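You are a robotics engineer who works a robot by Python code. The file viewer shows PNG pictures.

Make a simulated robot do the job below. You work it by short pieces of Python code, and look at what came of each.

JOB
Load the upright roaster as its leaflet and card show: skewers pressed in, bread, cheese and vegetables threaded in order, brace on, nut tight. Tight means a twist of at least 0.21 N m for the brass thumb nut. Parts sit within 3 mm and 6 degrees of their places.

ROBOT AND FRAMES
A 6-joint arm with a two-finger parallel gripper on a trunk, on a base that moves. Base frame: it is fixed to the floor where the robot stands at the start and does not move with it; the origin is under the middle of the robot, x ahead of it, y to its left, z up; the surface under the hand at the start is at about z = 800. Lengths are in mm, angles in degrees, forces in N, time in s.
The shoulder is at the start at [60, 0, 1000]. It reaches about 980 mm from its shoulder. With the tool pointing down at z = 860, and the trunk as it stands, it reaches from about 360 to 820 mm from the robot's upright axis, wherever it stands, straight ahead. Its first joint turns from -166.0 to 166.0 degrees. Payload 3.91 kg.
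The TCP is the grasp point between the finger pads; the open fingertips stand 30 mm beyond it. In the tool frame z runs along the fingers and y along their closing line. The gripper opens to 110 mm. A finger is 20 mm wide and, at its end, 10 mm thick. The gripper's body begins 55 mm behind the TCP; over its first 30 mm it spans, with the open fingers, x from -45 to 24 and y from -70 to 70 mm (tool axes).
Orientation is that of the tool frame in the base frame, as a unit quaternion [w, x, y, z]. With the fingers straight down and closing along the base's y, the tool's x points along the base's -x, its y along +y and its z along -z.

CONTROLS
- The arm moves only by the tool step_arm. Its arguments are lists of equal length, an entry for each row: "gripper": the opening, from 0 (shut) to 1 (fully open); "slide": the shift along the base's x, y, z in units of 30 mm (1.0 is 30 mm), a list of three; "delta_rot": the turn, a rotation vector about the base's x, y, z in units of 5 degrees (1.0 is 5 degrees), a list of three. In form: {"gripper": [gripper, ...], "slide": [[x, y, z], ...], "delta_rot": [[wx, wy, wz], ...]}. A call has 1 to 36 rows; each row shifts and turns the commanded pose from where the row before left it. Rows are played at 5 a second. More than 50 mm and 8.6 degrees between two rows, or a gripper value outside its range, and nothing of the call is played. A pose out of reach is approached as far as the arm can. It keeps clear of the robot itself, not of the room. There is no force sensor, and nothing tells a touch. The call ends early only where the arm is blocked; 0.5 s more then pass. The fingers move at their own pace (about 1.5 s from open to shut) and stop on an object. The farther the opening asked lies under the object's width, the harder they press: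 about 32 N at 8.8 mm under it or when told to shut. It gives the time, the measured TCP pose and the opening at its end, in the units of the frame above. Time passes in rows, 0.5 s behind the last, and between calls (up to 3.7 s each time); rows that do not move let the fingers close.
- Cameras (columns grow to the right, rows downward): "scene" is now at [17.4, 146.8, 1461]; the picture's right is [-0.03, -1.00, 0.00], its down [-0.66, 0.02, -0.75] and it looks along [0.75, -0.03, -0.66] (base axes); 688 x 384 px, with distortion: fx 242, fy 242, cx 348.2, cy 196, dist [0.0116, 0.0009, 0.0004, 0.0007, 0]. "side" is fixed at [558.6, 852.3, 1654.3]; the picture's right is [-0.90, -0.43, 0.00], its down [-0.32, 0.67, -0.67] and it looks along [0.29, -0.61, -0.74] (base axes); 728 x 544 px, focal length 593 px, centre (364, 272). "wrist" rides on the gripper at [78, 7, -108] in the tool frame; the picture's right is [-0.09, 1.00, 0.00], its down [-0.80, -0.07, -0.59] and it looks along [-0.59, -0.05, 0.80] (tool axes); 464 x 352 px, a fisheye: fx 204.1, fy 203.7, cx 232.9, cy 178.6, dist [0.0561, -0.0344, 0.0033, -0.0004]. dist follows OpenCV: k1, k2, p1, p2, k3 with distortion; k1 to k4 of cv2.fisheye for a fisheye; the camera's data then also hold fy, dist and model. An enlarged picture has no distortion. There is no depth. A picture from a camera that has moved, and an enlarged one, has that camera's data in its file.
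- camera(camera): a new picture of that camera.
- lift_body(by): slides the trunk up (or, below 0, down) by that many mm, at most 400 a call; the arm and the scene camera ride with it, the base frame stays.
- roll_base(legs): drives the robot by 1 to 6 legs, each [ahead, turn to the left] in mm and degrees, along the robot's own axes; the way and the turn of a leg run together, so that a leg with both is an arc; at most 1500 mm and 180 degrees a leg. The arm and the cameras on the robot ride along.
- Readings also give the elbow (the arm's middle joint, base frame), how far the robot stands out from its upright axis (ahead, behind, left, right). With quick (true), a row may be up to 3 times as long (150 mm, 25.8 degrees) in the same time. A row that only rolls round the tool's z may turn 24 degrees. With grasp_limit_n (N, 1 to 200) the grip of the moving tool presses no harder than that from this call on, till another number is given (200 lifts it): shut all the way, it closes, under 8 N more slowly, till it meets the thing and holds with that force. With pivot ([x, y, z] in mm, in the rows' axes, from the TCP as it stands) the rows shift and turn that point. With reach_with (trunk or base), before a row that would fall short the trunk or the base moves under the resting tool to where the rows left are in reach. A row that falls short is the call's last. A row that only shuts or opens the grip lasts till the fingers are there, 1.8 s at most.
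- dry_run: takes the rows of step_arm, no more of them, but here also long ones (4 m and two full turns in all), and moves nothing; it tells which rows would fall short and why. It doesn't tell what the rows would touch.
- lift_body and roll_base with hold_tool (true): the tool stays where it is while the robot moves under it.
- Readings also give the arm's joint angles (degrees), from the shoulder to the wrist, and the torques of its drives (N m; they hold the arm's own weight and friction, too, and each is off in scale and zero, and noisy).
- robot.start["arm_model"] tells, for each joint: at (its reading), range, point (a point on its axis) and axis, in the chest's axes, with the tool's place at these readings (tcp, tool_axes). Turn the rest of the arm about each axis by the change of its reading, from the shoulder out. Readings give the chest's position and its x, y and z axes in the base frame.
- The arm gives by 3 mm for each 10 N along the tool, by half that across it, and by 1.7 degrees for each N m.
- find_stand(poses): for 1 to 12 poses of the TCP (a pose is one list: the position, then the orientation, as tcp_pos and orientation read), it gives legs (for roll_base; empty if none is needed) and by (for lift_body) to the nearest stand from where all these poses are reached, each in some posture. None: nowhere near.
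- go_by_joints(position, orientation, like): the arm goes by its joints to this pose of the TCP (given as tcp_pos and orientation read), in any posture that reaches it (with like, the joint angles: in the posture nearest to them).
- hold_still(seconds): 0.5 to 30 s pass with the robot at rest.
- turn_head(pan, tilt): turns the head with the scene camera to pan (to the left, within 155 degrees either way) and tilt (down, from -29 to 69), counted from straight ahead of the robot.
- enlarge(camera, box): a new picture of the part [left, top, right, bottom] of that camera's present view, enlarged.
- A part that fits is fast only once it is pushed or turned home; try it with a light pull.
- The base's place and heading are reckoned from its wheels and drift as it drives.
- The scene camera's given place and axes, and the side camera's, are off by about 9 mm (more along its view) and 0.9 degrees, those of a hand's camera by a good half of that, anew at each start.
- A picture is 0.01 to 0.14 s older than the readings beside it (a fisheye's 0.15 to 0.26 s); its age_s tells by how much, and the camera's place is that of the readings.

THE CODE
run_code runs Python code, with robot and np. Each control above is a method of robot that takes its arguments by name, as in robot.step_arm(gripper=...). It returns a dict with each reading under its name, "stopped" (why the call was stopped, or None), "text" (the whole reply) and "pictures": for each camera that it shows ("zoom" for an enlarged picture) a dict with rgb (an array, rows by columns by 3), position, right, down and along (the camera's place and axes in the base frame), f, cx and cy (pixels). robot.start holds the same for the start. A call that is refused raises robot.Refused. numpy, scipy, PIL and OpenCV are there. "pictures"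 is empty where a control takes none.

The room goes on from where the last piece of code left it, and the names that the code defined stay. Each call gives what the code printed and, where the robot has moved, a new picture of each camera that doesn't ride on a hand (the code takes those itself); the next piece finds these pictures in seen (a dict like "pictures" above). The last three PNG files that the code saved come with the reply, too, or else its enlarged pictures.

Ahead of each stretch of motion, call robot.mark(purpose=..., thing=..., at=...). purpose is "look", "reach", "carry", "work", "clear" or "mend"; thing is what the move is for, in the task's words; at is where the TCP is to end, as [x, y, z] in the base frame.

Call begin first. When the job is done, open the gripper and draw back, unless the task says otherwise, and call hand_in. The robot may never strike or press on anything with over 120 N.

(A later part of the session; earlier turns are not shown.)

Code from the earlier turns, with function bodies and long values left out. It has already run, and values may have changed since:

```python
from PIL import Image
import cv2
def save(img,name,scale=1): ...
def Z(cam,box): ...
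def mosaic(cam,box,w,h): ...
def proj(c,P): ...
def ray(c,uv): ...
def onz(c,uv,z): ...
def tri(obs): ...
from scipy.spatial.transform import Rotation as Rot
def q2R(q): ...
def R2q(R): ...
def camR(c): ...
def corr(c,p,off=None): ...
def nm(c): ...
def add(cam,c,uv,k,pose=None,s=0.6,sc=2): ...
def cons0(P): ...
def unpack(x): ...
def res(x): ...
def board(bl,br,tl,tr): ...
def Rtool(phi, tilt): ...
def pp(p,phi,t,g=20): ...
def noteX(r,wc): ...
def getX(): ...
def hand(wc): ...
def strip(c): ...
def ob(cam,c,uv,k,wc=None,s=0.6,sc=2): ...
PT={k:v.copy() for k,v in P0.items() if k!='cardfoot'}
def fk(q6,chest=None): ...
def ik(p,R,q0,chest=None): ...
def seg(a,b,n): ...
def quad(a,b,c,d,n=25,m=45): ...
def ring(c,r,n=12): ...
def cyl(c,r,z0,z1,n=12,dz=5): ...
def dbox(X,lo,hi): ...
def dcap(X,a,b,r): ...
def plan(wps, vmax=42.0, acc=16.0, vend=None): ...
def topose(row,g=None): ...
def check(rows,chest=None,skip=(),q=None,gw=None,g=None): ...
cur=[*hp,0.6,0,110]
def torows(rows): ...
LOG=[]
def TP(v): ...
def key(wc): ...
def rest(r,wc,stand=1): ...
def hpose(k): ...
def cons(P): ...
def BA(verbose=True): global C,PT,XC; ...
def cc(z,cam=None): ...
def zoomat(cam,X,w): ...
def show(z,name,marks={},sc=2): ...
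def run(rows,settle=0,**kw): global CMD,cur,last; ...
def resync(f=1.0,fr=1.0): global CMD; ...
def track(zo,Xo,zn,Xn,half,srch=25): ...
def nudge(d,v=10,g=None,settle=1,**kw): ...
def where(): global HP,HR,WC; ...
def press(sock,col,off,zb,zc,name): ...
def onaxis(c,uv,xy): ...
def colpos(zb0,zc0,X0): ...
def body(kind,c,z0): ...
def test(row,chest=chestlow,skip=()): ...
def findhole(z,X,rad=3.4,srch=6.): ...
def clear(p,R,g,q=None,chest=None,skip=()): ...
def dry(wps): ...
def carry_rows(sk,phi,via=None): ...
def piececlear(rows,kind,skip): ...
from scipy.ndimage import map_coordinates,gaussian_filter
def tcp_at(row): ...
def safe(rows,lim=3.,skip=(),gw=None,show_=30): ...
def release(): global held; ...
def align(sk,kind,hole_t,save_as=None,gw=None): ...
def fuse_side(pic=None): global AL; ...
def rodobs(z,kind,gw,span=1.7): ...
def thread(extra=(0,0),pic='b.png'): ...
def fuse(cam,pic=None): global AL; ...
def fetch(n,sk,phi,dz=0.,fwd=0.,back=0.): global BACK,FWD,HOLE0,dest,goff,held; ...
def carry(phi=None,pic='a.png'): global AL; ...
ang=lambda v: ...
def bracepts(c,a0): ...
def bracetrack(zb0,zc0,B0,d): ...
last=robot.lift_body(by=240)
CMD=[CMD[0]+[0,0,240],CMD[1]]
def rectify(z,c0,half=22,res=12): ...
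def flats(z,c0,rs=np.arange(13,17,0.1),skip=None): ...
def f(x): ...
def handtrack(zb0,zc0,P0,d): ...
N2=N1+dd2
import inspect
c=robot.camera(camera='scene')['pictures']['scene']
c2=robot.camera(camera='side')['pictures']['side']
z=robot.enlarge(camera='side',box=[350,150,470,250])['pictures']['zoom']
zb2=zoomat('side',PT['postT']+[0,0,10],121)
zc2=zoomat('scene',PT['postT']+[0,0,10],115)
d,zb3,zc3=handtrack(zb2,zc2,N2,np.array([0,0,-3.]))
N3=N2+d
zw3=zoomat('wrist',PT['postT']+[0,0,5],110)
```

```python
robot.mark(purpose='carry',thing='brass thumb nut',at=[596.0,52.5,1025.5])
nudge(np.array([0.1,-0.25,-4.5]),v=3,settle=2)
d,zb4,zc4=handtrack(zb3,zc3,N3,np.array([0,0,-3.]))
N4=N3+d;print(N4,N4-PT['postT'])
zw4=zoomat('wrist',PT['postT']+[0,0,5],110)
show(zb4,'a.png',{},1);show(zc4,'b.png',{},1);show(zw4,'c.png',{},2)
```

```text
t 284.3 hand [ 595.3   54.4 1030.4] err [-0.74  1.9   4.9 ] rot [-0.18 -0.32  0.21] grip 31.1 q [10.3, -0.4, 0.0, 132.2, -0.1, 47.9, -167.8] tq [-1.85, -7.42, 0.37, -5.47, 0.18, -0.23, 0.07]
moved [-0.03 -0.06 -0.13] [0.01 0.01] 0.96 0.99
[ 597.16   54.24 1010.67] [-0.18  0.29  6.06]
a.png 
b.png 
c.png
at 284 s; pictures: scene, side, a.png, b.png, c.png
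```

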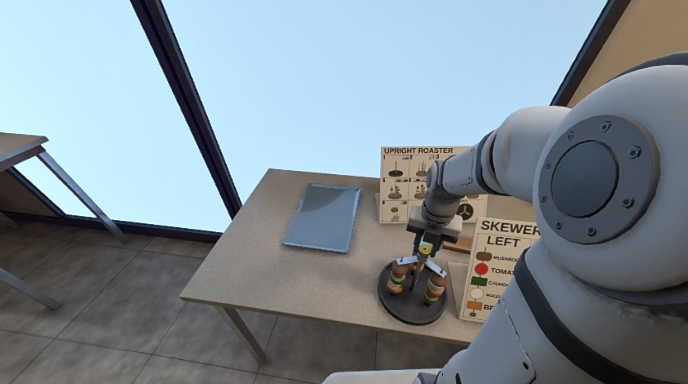

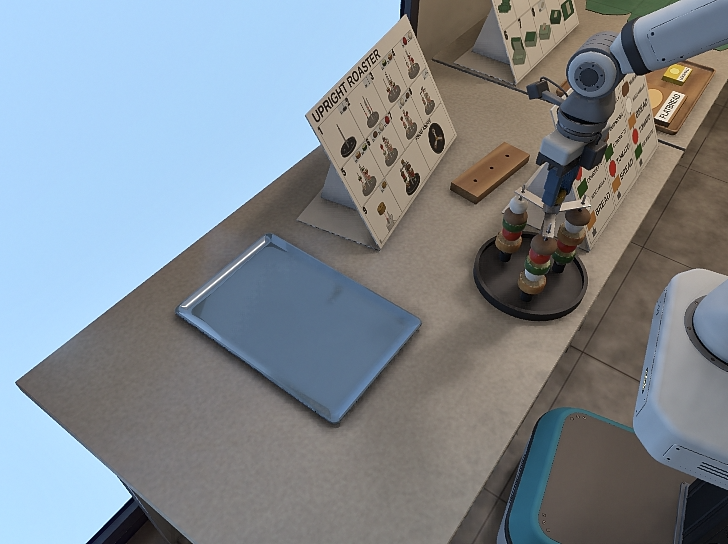

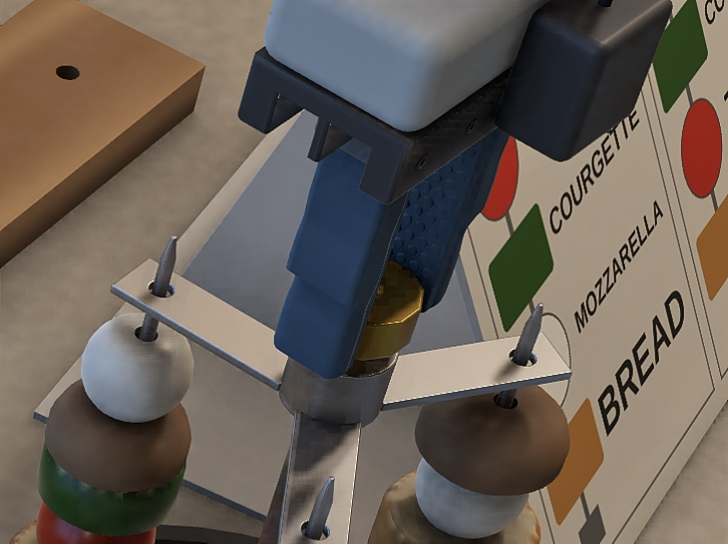

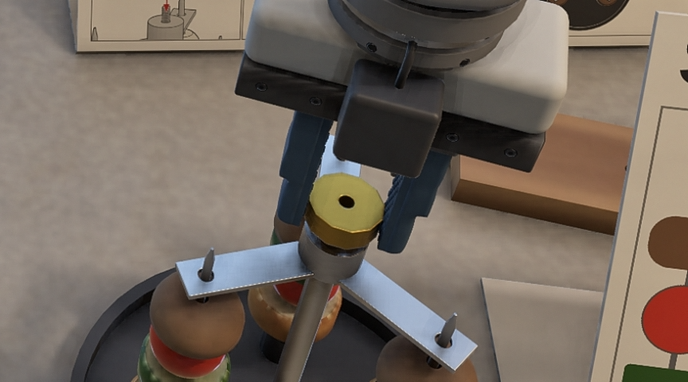

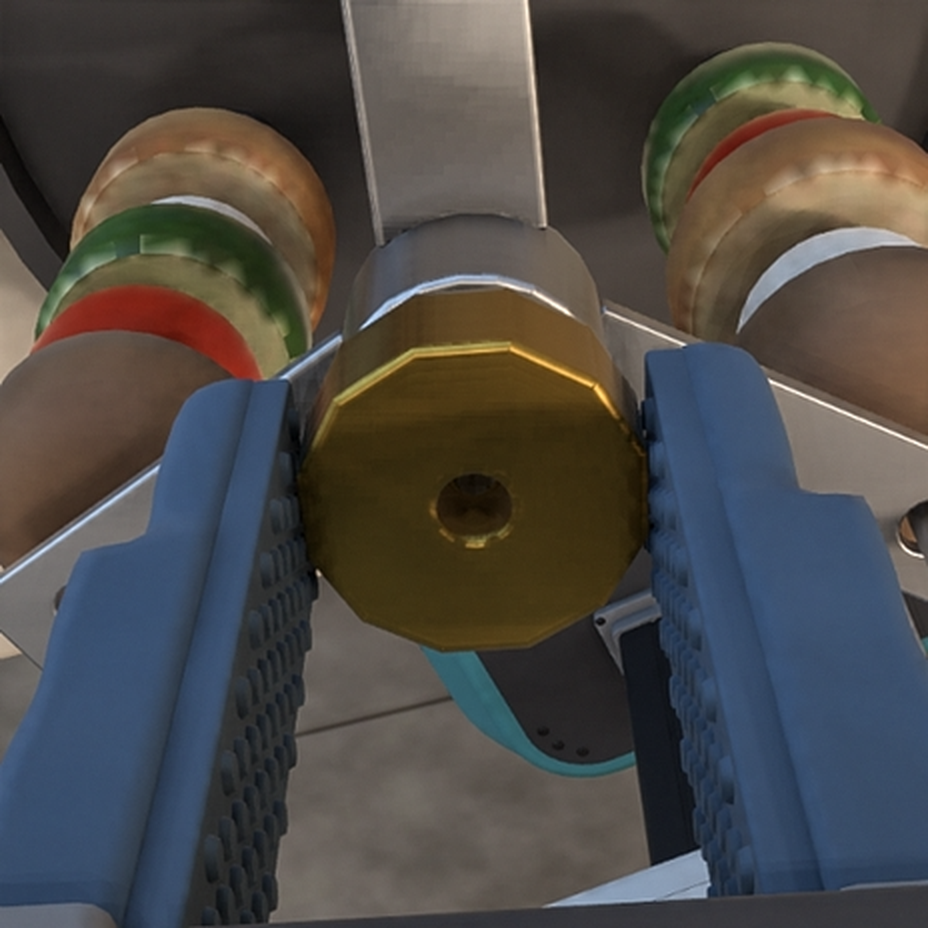

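```python
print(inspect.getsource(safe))
def rollrows(tot,vmax=23.5,acc=9.):
    n=2
    while True:
        v=np.minimum(np.minimum(acc*(np.arange(n)+1),acc*(n-np.arange(n))),vmax)
        if v.sum()>=abs(tot): break
        n+=1
    return v*tot/v.sum()
st=rollrows(-330);print(st,len(st))
rows=np.array([[cur[0],cur[1],cur[2]-2,cur[3]+a,0,31.] for a in np.cumsum(st)])
print(safe(rows))
print(robot.dry_run(gripper=[0]*len(st),slide=[[0,0,0]]*len(st),delta_rot=[[0,0,a/5] for a in st])['text'])
print(Rot.from_matrix(Rtool(148,0)@Rtool(158,0).T).as_rotvec(degrees=True))
```

```text
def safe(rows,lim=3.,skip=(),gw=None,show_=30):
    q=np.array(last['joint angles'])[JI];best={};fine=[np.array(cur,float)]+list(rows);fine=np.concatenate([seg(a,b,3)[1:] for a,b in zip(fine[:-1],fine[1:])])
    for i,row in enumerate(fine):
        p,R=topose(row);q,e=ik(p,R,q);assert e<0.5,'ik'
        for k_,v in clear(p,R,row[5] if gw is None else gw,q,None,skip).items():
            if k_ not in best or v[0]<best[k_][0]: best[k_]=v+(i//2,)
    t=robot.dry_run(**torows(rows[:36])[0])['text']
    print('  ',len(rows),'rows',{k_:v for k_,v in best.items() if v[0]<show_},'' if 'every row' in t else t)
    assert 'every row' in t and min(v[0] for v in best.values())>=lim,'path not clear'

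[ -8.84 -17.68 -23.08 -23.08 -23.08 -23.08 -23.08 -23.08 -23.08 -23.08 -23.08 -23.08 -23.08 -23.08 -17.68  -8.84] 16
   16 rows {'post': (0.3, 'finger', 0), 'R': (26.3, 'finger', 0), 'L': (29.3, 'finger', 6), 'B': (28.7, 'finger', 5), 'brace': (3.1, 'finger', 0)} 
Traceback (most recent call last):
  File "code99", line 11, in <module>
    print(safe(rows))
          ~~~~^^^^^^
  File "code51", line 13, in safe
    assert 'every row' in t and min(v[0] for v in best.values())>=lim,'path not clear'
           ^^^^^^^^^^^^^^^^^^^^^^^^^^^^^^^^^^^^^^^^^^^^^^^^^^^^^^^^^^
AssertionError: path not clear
at 284 s; pictures: scene, side
```

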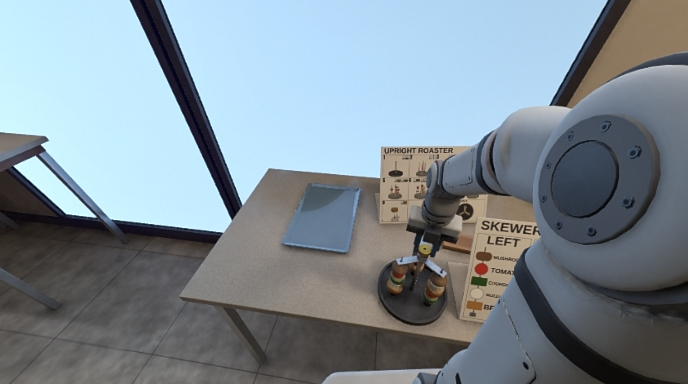

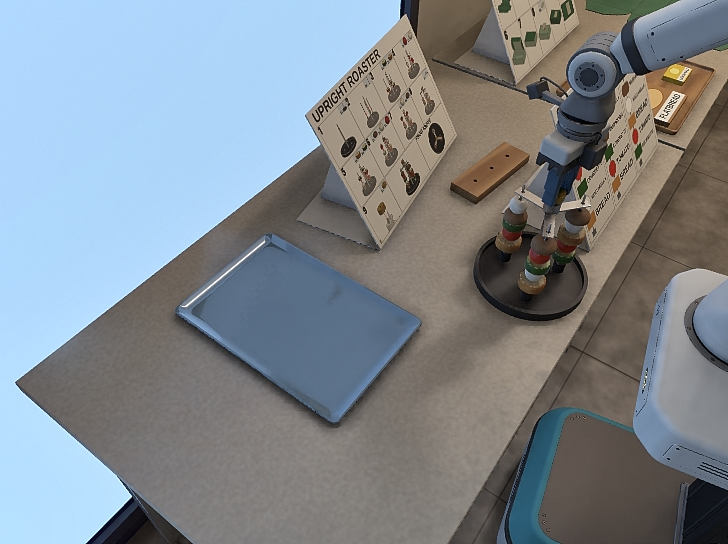

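```python
def twist(steps,ecc=(0.,0.),g=0.,settle=2,**kw):
    """pure rolls about the vertical through the tool point ecc (tool x,y)"""
    global CMD,cur,last
    p,R=CMD;pv=R@np.array([ecc[0],ecc[1],0.]);steps=list(steps)+[0.]*settle
    gs=list(g)+[g[-1]]*(len(steps)-len(g)) if hasattr(g,'__len__') else [g]*len(steps)
    a=dict(gripper=[x/110 for x in gs],slide=[[0,0,0]]*len(steps),delta_rot=[[0,0,float(s)/5] for s in steps])
    if np.linalg.norm(pv)>1e-6: a['pivot']=pv.tolist()
    last=robot.step_arm(**a,**kw)
    Rz=Rot.from_rotvec([0,0,np.radians(sum(steps))]).as_matrix();p2=p+pv-Rz@pv
    CMD=[p2,Rz@R];cur=[p2[0],p2[1],cur[2],cur[3]+sum(steps),0.,gs[-1]]
    assert np.allclose(topose(cur)[1],CMD[1],atol=1e-6) and np.allclose(topose(cur)[0],CMD[0],atol=1e-4)
    if last['stopped']: print('STOPPED',last['text'])
    where();LOG.append((CMD,HP,HR,last['joint angles'],last['joint torques']))
    print('t',last['time_s'],'phi',round(cur[3],1),'cmd',CMD[0],'read',last['tcp_pos'],'err',HP-CMD[0],'rot',np.degrees(Rot.from_matrix(HR@CMD[1].T).as_rotvec()),'grip',last['grip_width'],'q',last['joint angles'],'tq',last['joint torques'])
def look(sc=1):
    zb=zoomat('side',PT['postT']+[0,0,10],121);zc=zoomat('scene',PT['postT']+[0,0,10],115);zw=zoomat('wrist',PT['postT']+[0,0,5],110)
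    show(zb,'a.png',{},sc);show(zc,'b.png',{},sc);show(zw,'c.png',{},sc);return zb,zc,zw
def tipsmove(zb0,zc0,zb1,zc1):
    for n in 'LBR':
        X=np.array([*PT[n+'t'][:2],975.]);o=[]
        for z0,z1 in((zb0,zb1),(zc0,zc1)):
            u,m=track(z0,X,z1,X,18,15);o.append((np.round(u-proj(cc(z1),X),2).tolist(),round(m,2)))
        print(n,o)
print(Rot.from_matrix(Rtool(148,0)@Rtool(158,0).T).as_rotvec(degrees=True))
robot.mark(purpose='work',thing='brass thumb nut',at=[596.0,52.5,1025.5])
twist(rollrows(-60),ecc=(0.8,0))
zb5,zc5,zw5=look()
tipsmove(zb4,zc4,zb5,zc5)
print(findhole(zc4,N4),findhole(zc5,N4))
```

```text
[  0.   0. -10.]
t 285.8 phi 98.0 cmd [ 596.67   53.   1025.5 ] read [596.0, 55.9, 1029.4] err [-0.67  2.9   3.9 ] rot [-0.25  0.06  0.11] grip 31.1 q [10.1, -0.1, 0.0, 132.0, -0.2, 48.1, -107.6] tq [-0.68, -7.91, 0.35, -5.3, -0.43, -0.6, 0.1]
a.png 
b.png 
c.png 
L [([-0.03, 0.24], 0.63), ([-0.17, -0.1], 0.99)]
B [([-0.0, -0.01], 1.0), ([8.95, -15.0], 0.36)]
R [([0.0, 0.01], 1.0), ([-0.14, -0.06], 1.0)]
(array([346.55, 201.89]), 1.653285026550293) (array([347.27, 202.27]), 0.7980623841285706)
at 286 s; pictures: scene, side, a.png, b.png, c.png
```

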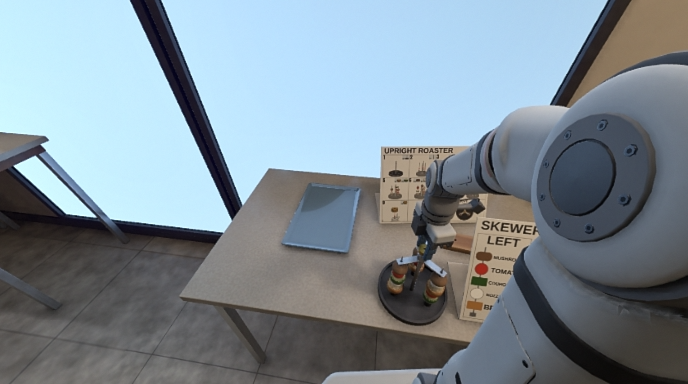

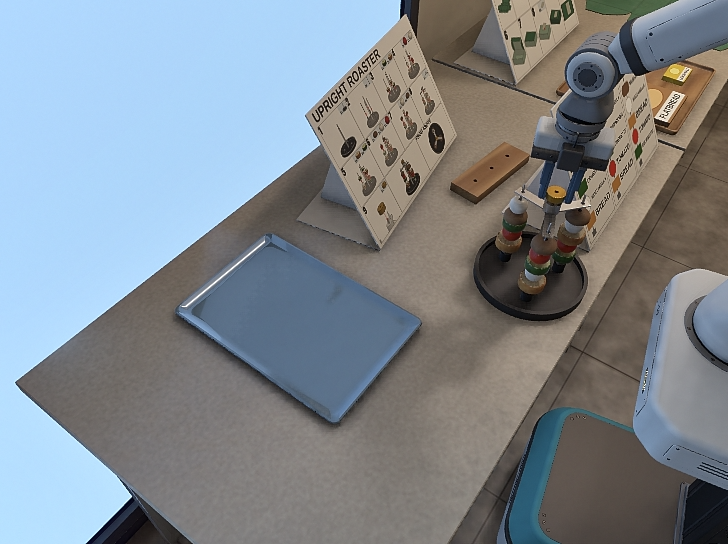

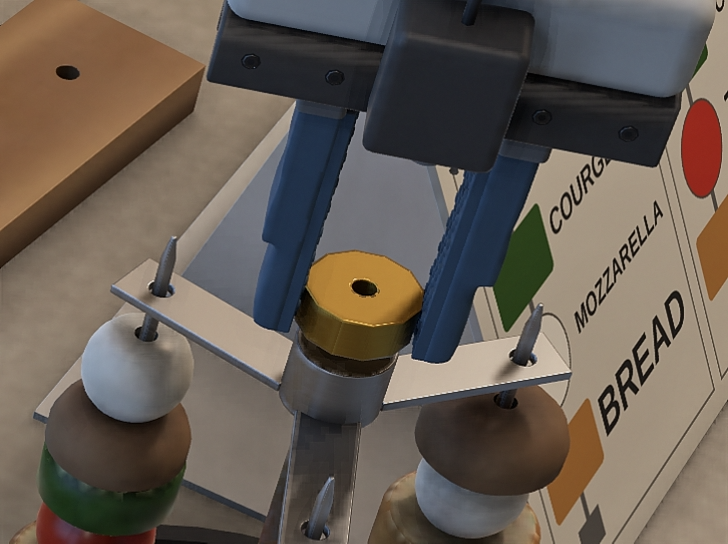

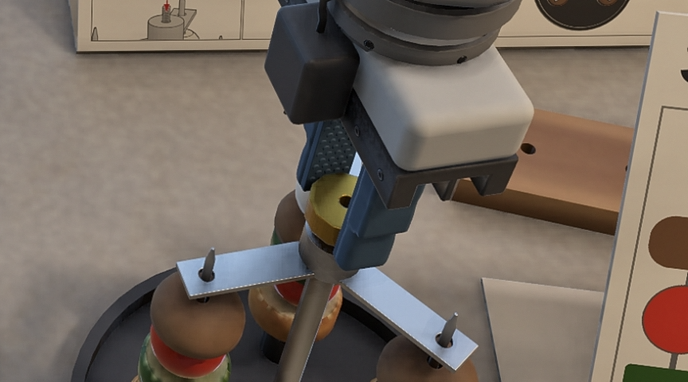

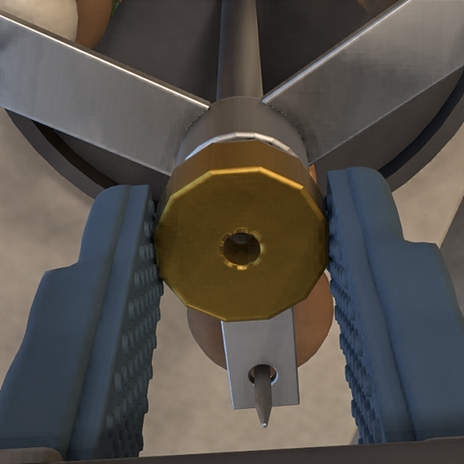

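```python
def nutz(z,guess):
    X=np.array([*PT['postT'][:2],guess]);r=findhole(z,X,3.3,4.)
    if r is None: return None
    u,m=r;zs=np.linspace(guess-8,guess+8,1601);U=proj(cc(z),np.stack([np.full_like(zs,X[0]),np.full_like(zs,X[1]),zs],1));i=np.linalg.norm(U-u,axis=1).argmin()
    return round(zs[i]-PT['postT'][2],2),np.round(u-U[i],1),np.round(u,1),round(m,2)
print('side',nutz(zb5,1010),'scene before',nutz(zc4,1010))
twist(rollrows(-270),ecc=(0.8,0))
zb6,zc6,zw6=look()
tipsmove(zb4,zc4,zb6,zc6)
print('scene',nutz(zc6,1009),'side',nutz(zb6,1009))
```

```text
side (np.float64(5.96), array([0.2, 0.1]), array([364.4, 288.2]), 1.71) scene before (np.float64(6.46), array([0., 0.]), array([346.6, 201.9]), 1.69)
t 289.1 phi -172.0 cmd [ 595.99   52.09 1025.5 ] read [596.7, 54.4, 1028.8] err [0.71 2.31 3.3 ] rot [ 0.13 -0.22 -0.09] grip 31.1 q [10.5, -0.3, 0.0, 132.3, 0.2, 47.8, 162.0] tq [-1.53, -8.57, 0.4, -6.29, 0.11, -0.32, 0.07]
a.png 
b.png 
c.png 
L [([0.01, -0.02], 0.99), ([-0.08, -0.08], 1.0)]
B [([0.01, -0.0], 1.0), ([15.0, -15.0], 0.4)]
R [([0.01, 0.0], 1.0), ([-0.12, -0.03], 1.0)]
scene (np.float64(5.53), array([0., 0.]), array([346.5, 203.4]), 1.69) side (np.float64(4.27), array([-13.4,  -4.4]), array([349.3, 288.5]), 0.11)
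at 289 s; pictures: scene, side, a.png, b.png, c.png
```

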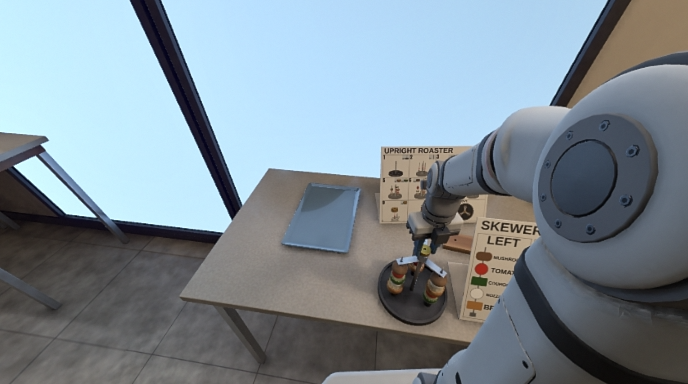

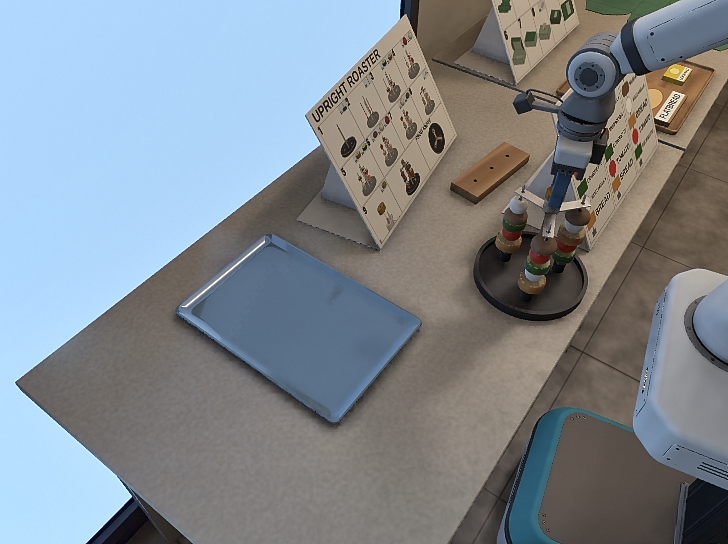

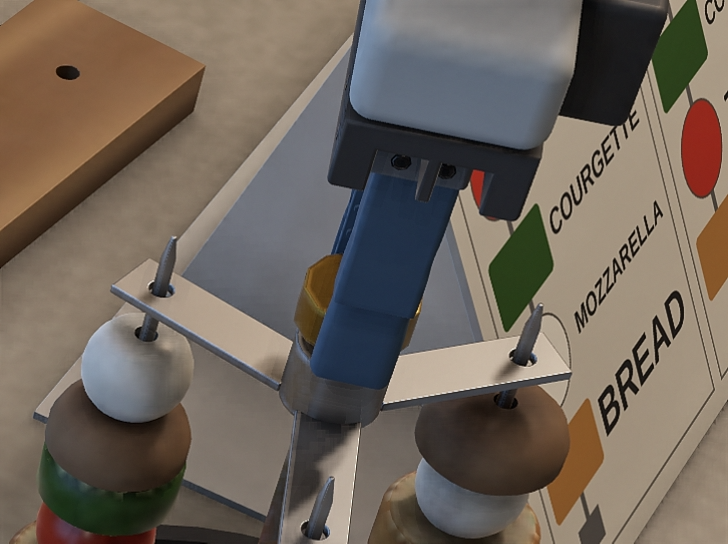

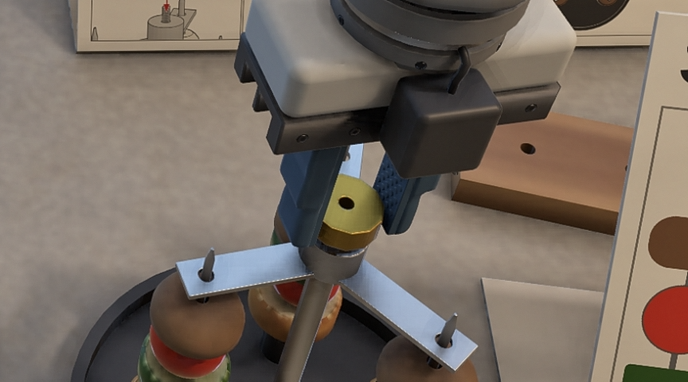

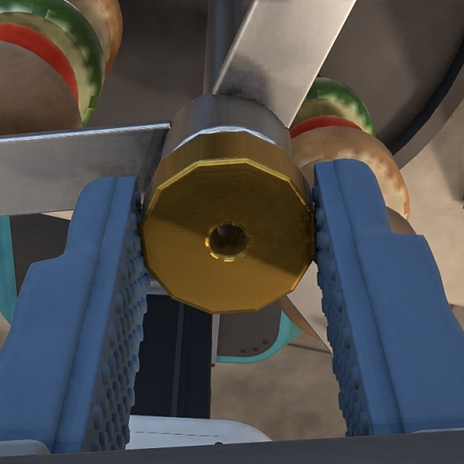

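```python
def go(items,**kw):
    """items: (dx,dy,dz,dphi,grip_mm) relative rows, tool vertical"""
    global CMD,cur,last
    it=np.array(items,float);assert len(it)<=36
    last=robot.step_arm(gripper=(it[:,4]/110).tolist(),slide=(it[:,:3]/30).tolist(),delta_rot=[[0,0,float(s)/5] for s in it[:,3]],**kw)
    S=it.sum(0);cur=[cur[0]+S[0],cur[1]+S[1],cur[2]+S[2],cur[3]+S[3],0.,it[-1,4]];CMD=list(topose(cur))
    if last['stopped']: print('STOPPED',last['text'])
    where();LOG.append((CMD,HP,HR,last['joint angles'],last['joint torques']))
    print('t',last['time_s'],'phi',round(cur[3],1),'cmd',CMD[0],'read-cmd',np.array(last['tcp_pos'])-CMD[0],'grip',last['grip_width'],'q',last['joint angles'],'tq',last['joint torques'])
def R_(tot,g,d0=(0,0,0),d1=(0,0,0)):
    st=rollrows(tot,acc=8.5);o=[[0,0,0,s,g] for s in st];o[0][:3]=d0;o[-1][:3]=d1
    assert abs(st[0])<=8.55;return o
print(rollrows(330,acc=8.5))
robot.mark(purpose='work',thing='brass thumb nut',at=[596.7,52.7,1028.9])
go([[0,0,3.4,0,41],[0,0,0,0,41],[0,0,0,0,41]]+R_(330,41,d0=(0.7,0.6,0))+[[0,0,0,0,41]])
zb7,zc7,zw7=look()
print('scene',nutz(zc7,1009))
# hand displacement against the gripped picture at the same yaw
for nm in ['sc1+','sc1-','sc2+','sc2-']:
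    pass
P0=TP([-45,0,-70]);
def bodymove(zb0,zc0,zb1,zc1,v,d=np.zeros(3)):
    P0=TP(v)-d;ub,mb=track(zb0,P0,zb1,P0+d,25,14);uc,mc=track(zc0,P0,zc1,P0+d,25,14)
    X,e=tri([(cc(zb1),ub),(cc(zc1),uc)]);print(v,'moved',X-P0,e,round(mb,2),round(mc,2));return X-P0
for v in ([-24,-45,-60],[-24,45,-60],[-24,-25,-60],[-24,25,-60],[-24,60,-60],[-24,-60,-60]): 
    try: bodymove(zb3,zc3,zb7,zc7,v)
    except Exception as e: print(v,e)
```

```text
[ 8.42 16.85 23.29 23.29 23.29 23.29 23.29 23.29 23.29 23.29 23.29 23.29 23.29 23.29 16.85  8.42]
t 293.3 phi 158.0 cmd [ 596.69   52.69 1028.9 ] read-cmd [-0.29  1.81 -1.1 ] grip 41.3 q [10.3, -0.1, 0.0, 132.1, -0.2, 48.0, -167.7] tq [-1.39, -12.0, 0.34, -9.76, 0.03, 0.07, 0.07]
a.png 
b.png 
c.png 
scene (np.float64(5.5), array([-0.2, -0.1]), array([346.4, 203.8]), 1.71)
[-24, -45, -60] moved [ 1.16  0.72 -0.38] [0.15 0.15] 0.78 0.93
[-24, 45, -60] moved [ 1.45 -0.26 -1.11] [0.1 0.1] 1.0 1.0
[-24, -25, -60] moved [0.74 5.07 2.29] [0.57 0.57] 0.89 0.87
[-24, 25, -60] moved [ 1.82 -5.85 -4.46] [0.37 0.37] 1.0 0.93
[-24, 60, -60] moved [0.36 0.45 0.51] [0.43 0.43] 0.75 0.99
[-24, -60, -60] moved [ 2.85 -0.68 -3.33] [0.33 0.33] 0.71 0.99
at 293 s; pictures: scene, side, a.png, b.png, c.png
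```

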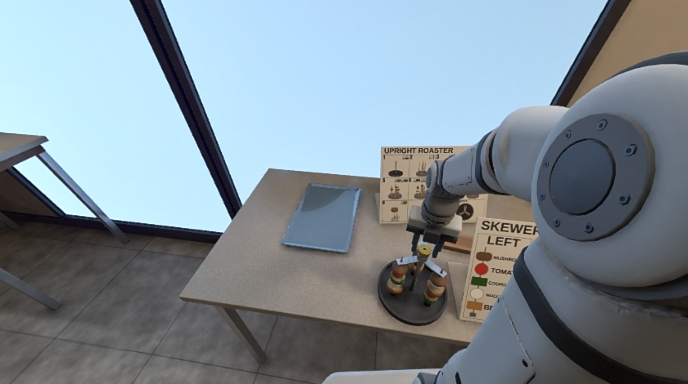

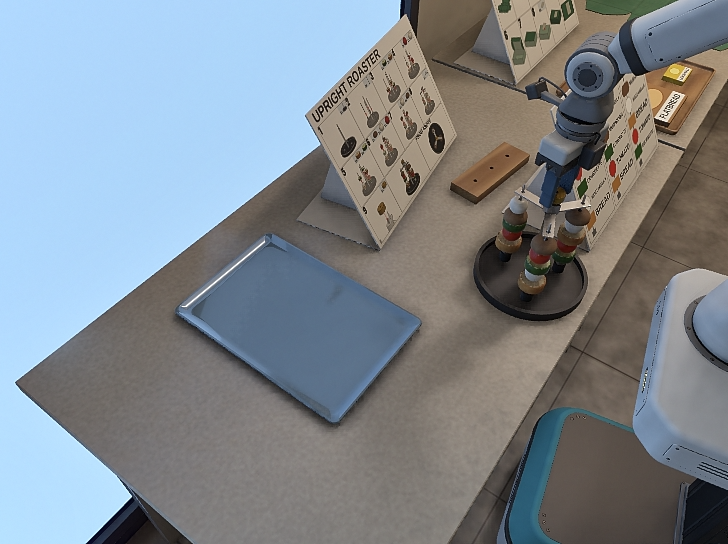

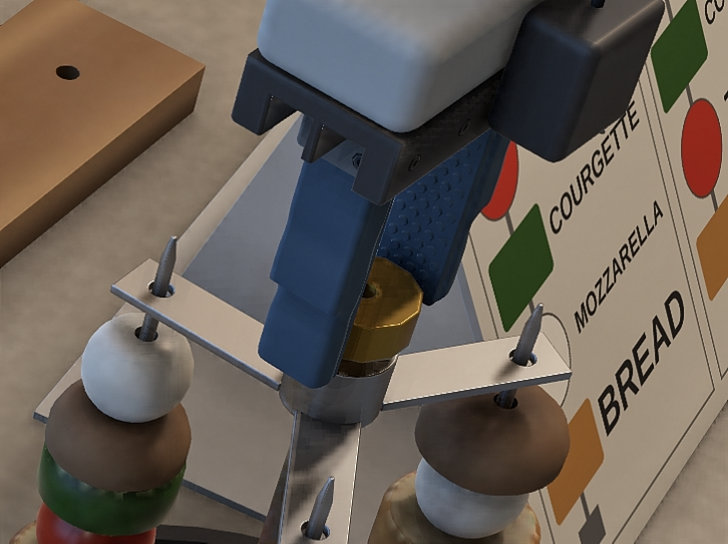

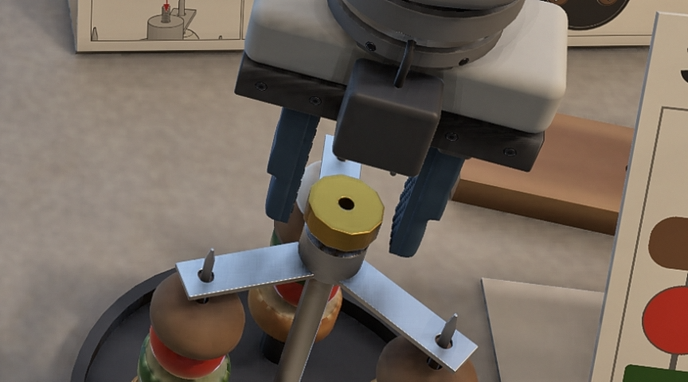

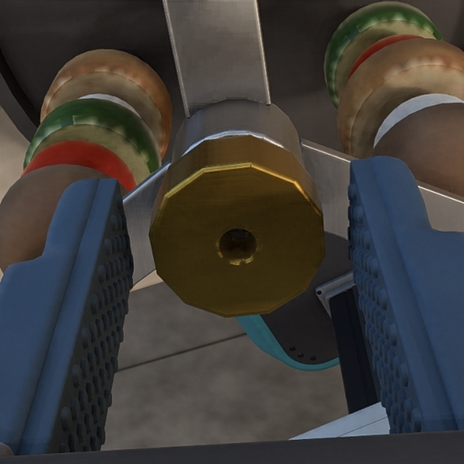

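```python
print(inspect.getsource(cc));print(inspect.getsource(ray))
def boxmove(zb0,zc0,zb1,zc1):
    ub0=np.array([562.,140.]);uc0=np.array([385.,160.])
    out=[]
    for z0,z1,u0,h in((zb0,zb1,ub0,28),(zc0,zc1,uc0,28)):
        go_=cv2.cvtColor(z0['rgb'],cv2.COLOR_RGB2GRAY).astype(np.float32);gn=cv2.cvtColor(z1['rgb'],cv2.COLOR_RGB2GRAY).astype(np.float32)
        hx=h if z0 is zb0 else 60
        T=cv2.getRectSubPix(go_,(2*hx+1,2*h+1),tuple(u0));I=cv2.getRectSubPix(gn,(2*hx+1+30,2*h+1+30),tuple(u0))
        M=cv2.matchTemplate(I,T,cv2.TM_CCOEFF_NORMED);_,mx,_,(x,y)=cv2.minMaxLoc(M);f=lambda a,b,c:0.5*(a-c)/(a-2*b+c)
        out.append(np.array([x+f(*M[y,x-1:x+2])-15,y+f(*M[y-1:y+2,x])-15]));print(out[-1],round(mx,2))
    X0=TP([-40,0,-65]);u=[proj(cc(zb0),X0),proj(cc(zc0),X0)]
    X,e=tri([(cc(zb1),u[0]+out[0]),(cc(zc1),u[1]+out[1])]);print('body moved',X-X0,e);return X-X0
boxmove(zb3,zc3,zb7,zc7)
def hole_tool(z,pose,zt):
    p,R=pose;X=p+R@np.array([0.5,0,zt]);u,m=findhole(z,X,3.3,3.);o,d=ray(cc(z),u);o=R.T@(o-p);d=R.T@d;return np.round(o+d*(zt-o[2])/d[2],2),round(m,2)
for z,L in((zw3,LOG[-5]),(zw4,LOG[-4]),(zw5,LOG[-3]),(zw6,LOG[-2]),(zw7,LOG[-1])): print(hole_tool(z,(L[1],L[2]),18.3))
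```

```text
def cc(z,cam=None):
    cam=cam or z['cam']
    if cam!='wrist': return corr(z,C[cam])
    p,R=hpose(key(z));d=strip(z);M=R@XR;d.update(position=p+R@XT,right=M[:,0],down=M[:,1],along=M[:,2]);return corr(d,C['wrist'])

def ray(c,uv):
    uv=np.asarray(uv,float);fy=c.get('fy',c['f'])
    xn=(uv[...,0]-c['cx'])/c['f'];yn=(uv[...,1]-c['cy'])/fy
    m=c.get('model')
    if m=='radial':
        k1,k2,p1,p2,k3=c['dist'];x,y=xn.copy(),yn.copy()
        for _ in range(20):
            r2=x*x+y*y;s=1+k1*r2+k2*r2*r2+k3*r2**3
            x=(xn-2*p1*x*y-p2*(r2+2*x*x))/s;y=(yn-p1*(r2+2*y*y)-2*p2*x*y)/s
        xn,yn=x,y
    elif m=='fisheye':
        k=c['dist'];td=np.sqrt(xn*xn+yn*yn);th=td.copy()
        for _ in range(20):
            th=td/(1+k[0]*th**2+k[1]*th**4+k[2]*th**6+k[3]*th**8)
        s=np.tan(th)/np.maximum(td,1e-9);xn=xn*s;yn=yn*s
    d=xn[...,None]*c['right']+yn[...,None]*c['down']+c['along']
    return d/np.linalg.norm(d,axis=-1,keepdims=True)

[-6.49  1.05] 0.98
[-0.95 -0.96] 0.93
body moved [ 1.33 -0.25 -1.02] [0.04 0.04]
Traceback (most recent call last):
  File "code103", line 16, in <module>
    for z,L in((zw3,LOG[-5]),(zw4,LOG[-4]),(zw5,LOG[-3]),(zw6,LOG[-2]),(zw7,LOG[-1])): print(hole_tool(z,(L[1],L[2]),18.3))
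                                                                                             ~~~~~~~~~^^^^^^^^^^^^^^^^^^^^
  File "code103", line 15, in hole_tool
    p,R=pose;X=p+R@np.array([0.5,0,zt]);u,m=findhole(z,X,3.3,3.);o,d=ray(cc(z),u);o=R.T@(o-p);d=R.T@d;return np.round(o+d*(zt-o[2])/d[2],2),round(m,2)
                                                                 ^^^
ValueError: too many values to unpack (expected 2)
at 293 s; pictures: none, as the robot has not moved
```

```python
def hole_tool(z,zt=18.3):
    p,R=hpose(key(z));X=p+R@np.array([0.5,0,zt]);u,m=findhole(z,X,3.3,3.);c=cc(z);d=ray(c,u);o=R.T@(c['position']-p);d=R.T@d;return np.round(o+d*(zt-o[2])/d[2],2),round(m,2)
for z in(zw3,zw4,zw5,zw6,zw7): print(hole_tool(z))
def nutfit(z,zt=18.3):
    # dodecagon centre on the plane zt in the tool frame
    p,R=hpose(key(z));c=cc(z);img=gaussian_filter(z['rgb'].astype(np.float32),(1,1,0))
    def sc(v):
        A=np.radians(v[2]+30*np.arange(12))[:,None];s=np.linspace(-3,3,9)[None]
        def val(rr):
            P=np.stack([v[0]+rr*np.cos(A)-s*np.sin(A),v[1]+rr*np.sin(A)+s*np.cos(A),zt+0*A*s],-1)@R.T+p;u=proj(c,P)-.5
            return np.stack([map_coordinates(img[...,k_],[u[...,1],u[...,0]],order=1) for k_ in range(3)],-1)
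        return -np.sqrt(np.linalg.norm(val(v[3]+.2)-val(v[3]-.2),axis=-1)+1).mean()
    from scipy.optimize import minimize
    h=hole_tool(z,zt)[0];best=min((minimize(sc,[h[0]+dx,h[1],a,15.3],method='Nelder-Mead',options=dict(initial_simplex=np.array([h[0]+dx,h[1],a,15.3])+np.vstack([np.zeros(4),np.diag([.3,.3,3,.2])]))) for a in(-10,0,10) for dx in(-.5,0,.5)),key=lambda r:r.fun)
    return np.round(best.x,2),round(best.fun,2)
for z in(zw3,zw4,zw5,zw6,zw7): print(nutfit(z))
```

```text
(array([ 1.81,  0.05, 18.3 ]), 0.54)
(array([ 1.8 ,  0.02, 18.3 ]), 0.56)
(array([ 1.59,  0.03, 18.3 ]), 0.72)
(array([ 1.56,  0.03, 18.3 ]), 0.73)
(array([ 0.86,  0.08, 18.3 ]), 0.62)
(array([ 1.44, -0.05,  0.2 , 15.5 ]), np.float64(-6.15))
(array([ 1.45, -0.08, -0.44, 15.48]), np.float64(-6.43))
(array([ 1.41,  0.02,  0.61, 15.49]), np.float64(-7.15))
(array([ 0.89,  0.19,  0.94, 15.12]), np.float64(-6.52))
(array([ 0.59,  0.02, -2.61, 15.42]), np.float64(-6.51))
at 293 s; pictures: none, as the robot has not moved
```

```python
def cycle():
    robot.mark(purpose='work',thing='brass thumb nut',at=[round(float(CMD[0][0]),1),round(float(CMD[0][1]),1),round(float(CMD[0][2])-0.92,1)])
    go([[0,0,0,0,0]]+R_(-330,0,d0=(0,0,-0.92))+[[0,0,0,0,0],[0,0,0,0,41]]+R_(330,41))
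    zb,zc,zw=look();print('scene',nutz(zc,CMD[0][2]-19));tipsmove(zb4,zc4,zb,zc);return zb,zc,zw
zb8,zc8,zw8=cycle()
```

```text
t 301.3 phi 158.0 cmd [ 596.69   52.69 1027.98] read-cmd [-0.69  1.51 -0.88] grip 41.0 q [10.1, 0.0, 0.0, 132.2, -0.6, 47.9, -167.0] tq [-1.58, -12.03, 0.55, -8.8, 0.16, -0.13, 0.04]
a.png 
b.png 
c.png 
scene (np.float64(4.57), array([0.1, 0. ]), array([346.2, 205.1]), 1.56)
L [([0.04, 0.02], 1.0), ([-0.08, 0.03], 0.99)]
B [([0.01, -0.01], 1.0), ([-2.65, 1.2], 0.94)]
R [([0.01, 0.01], 1.0), ([-0.15, 0.09], 1.0)]
at 301 s; pictures: scene, side, a.png, b.png, c.png
```

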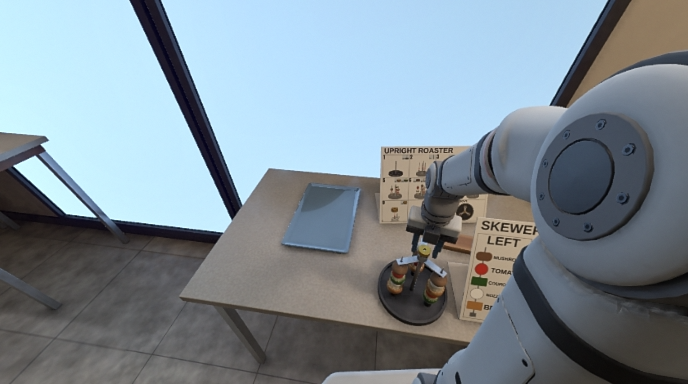

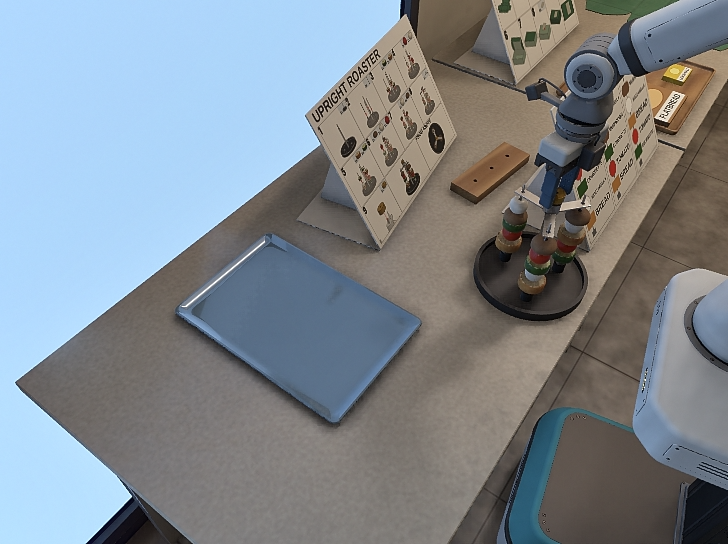

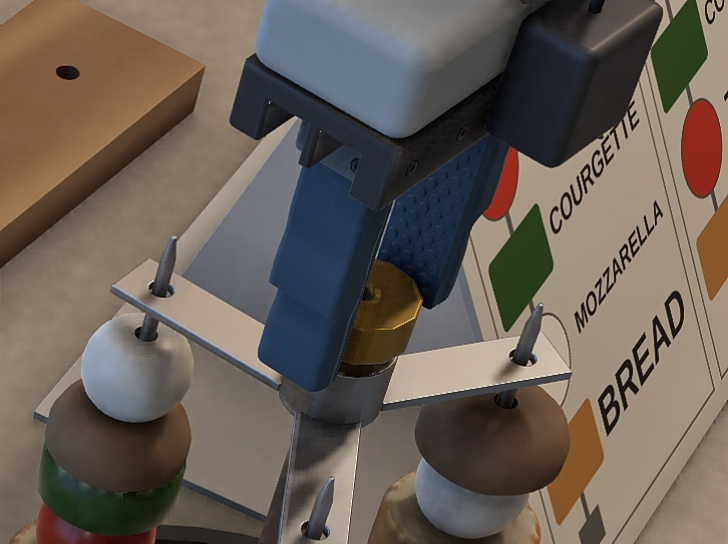

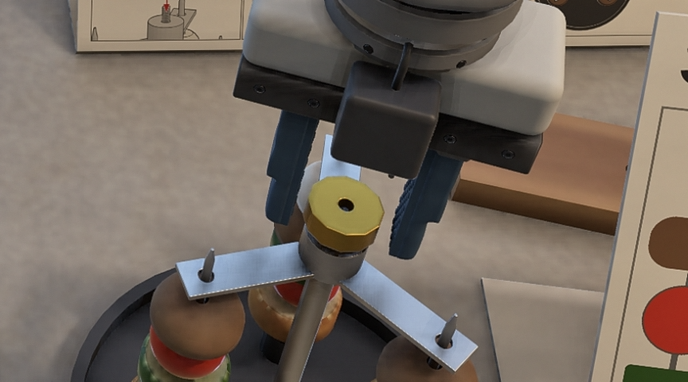

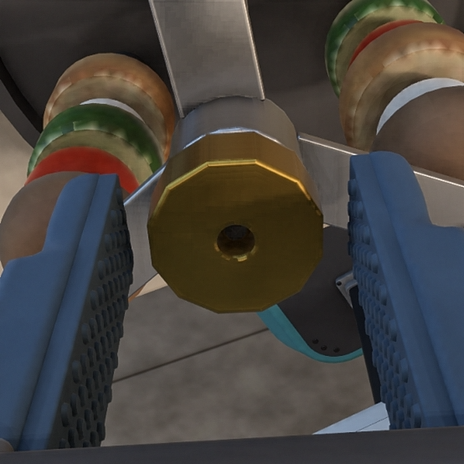

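```python
prev=4.57
for i in range(3):
    zb9,zc9,zw9=cycle()
    h=nutz(zc9,CMD[0][2]-19)[0]
    X=np.array([*PT['Rt'][:2],975.]);u,m=track(zb4,X,zb9,X,18,15);mv=np.linalg.norm(u-proj(cc(zb9),X))
    if last['stopped'] or not(0.5<prev-h<1.5) or mv>1.5: print('CHECK',prev,h,mv);break
    prev=h
show(zb9,'a.png',{},2);show(zc9,'b.png',{},2)
```

```text
t 309.8 phi 158.0 cmd [ 596.69   52.69 1027.06] read-cmd [1.41 1.81 1.04] grip 40.8 q [10.3, -0.1, 0.0, 132.5, -0.2, 47.4, -167.8] tq [-1.76, -12.25, 0.41, -8.66, 0.27, -0.15, 0.1]
a.png 
b.png 
c.png 
scene (np.float64(3.74), array([0.2, 0. ]), array([345.9, 206.5]), 1.29)
L [([0.04, -0.0], 0.99), ([0.09, 0.14], 0.99)]
B [([0.01, -0.01], 1.0), ([-1.15, 4.34], 0.94)]
R [([0.01, 0.01], 1.0), ([0.01, 0.24], 1.0)]
t 317.9 phi 158.0 cmd [ 596.69   52.69 1026.14] read-cmd [-0.99  1.81  0.26] grip 40.8 q [10.2, -0.1, 0.0, 132.5, -0.2, 47.3, -167.7] tq [-1.84, -11.61, 0.41, -9.33, 0.18, 0.04, 0.13]
a.png 
b.png 
c.png 
scene (np.float64(2.99), array([0.1, 0. ]), array([345.2, 207.2]), 1.04)
L [([0.03, 0.01], 1.0), ([0.02, -0.01], 0.99)]
B [([0.01, -0.01], 1.0), ([-2.35, 4.94], 0.95)]
R [([-0.0, 0.01], 1.0), ([-0.03, 0.04], 1.0)]
t 326.0 phi 158.0 cmd [ 596.69   52.69 1025.22] read-cmd [0.11 3.21 0.48] grip 40.9 q [10.1, 0.2, 0.0, 132.5, -0.3, 47.3, -167.5] tq [-1.63, -12.05, 0.43, -8.81, 0.2, -0.14, 0.1]
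a.png 
b.png 
c.png 
scene (np.float64(2.43), array([-0.1, -0. ]), array([345.1, 208. ]), 0.87)
L [([-1.03, 0.09], 0.89), ([-0.28, -0.99], 0.98)]
B [([0.7, -0.71], 0.97), ([-4.03, 6.46], 0.93)]
R [([0.12, 1.26], 0.96), ([-0.92, 0.97], 0.99)]
a.png 
b.png
at 326 s; pictures: scene, side, c.png, a.png, b.png
```

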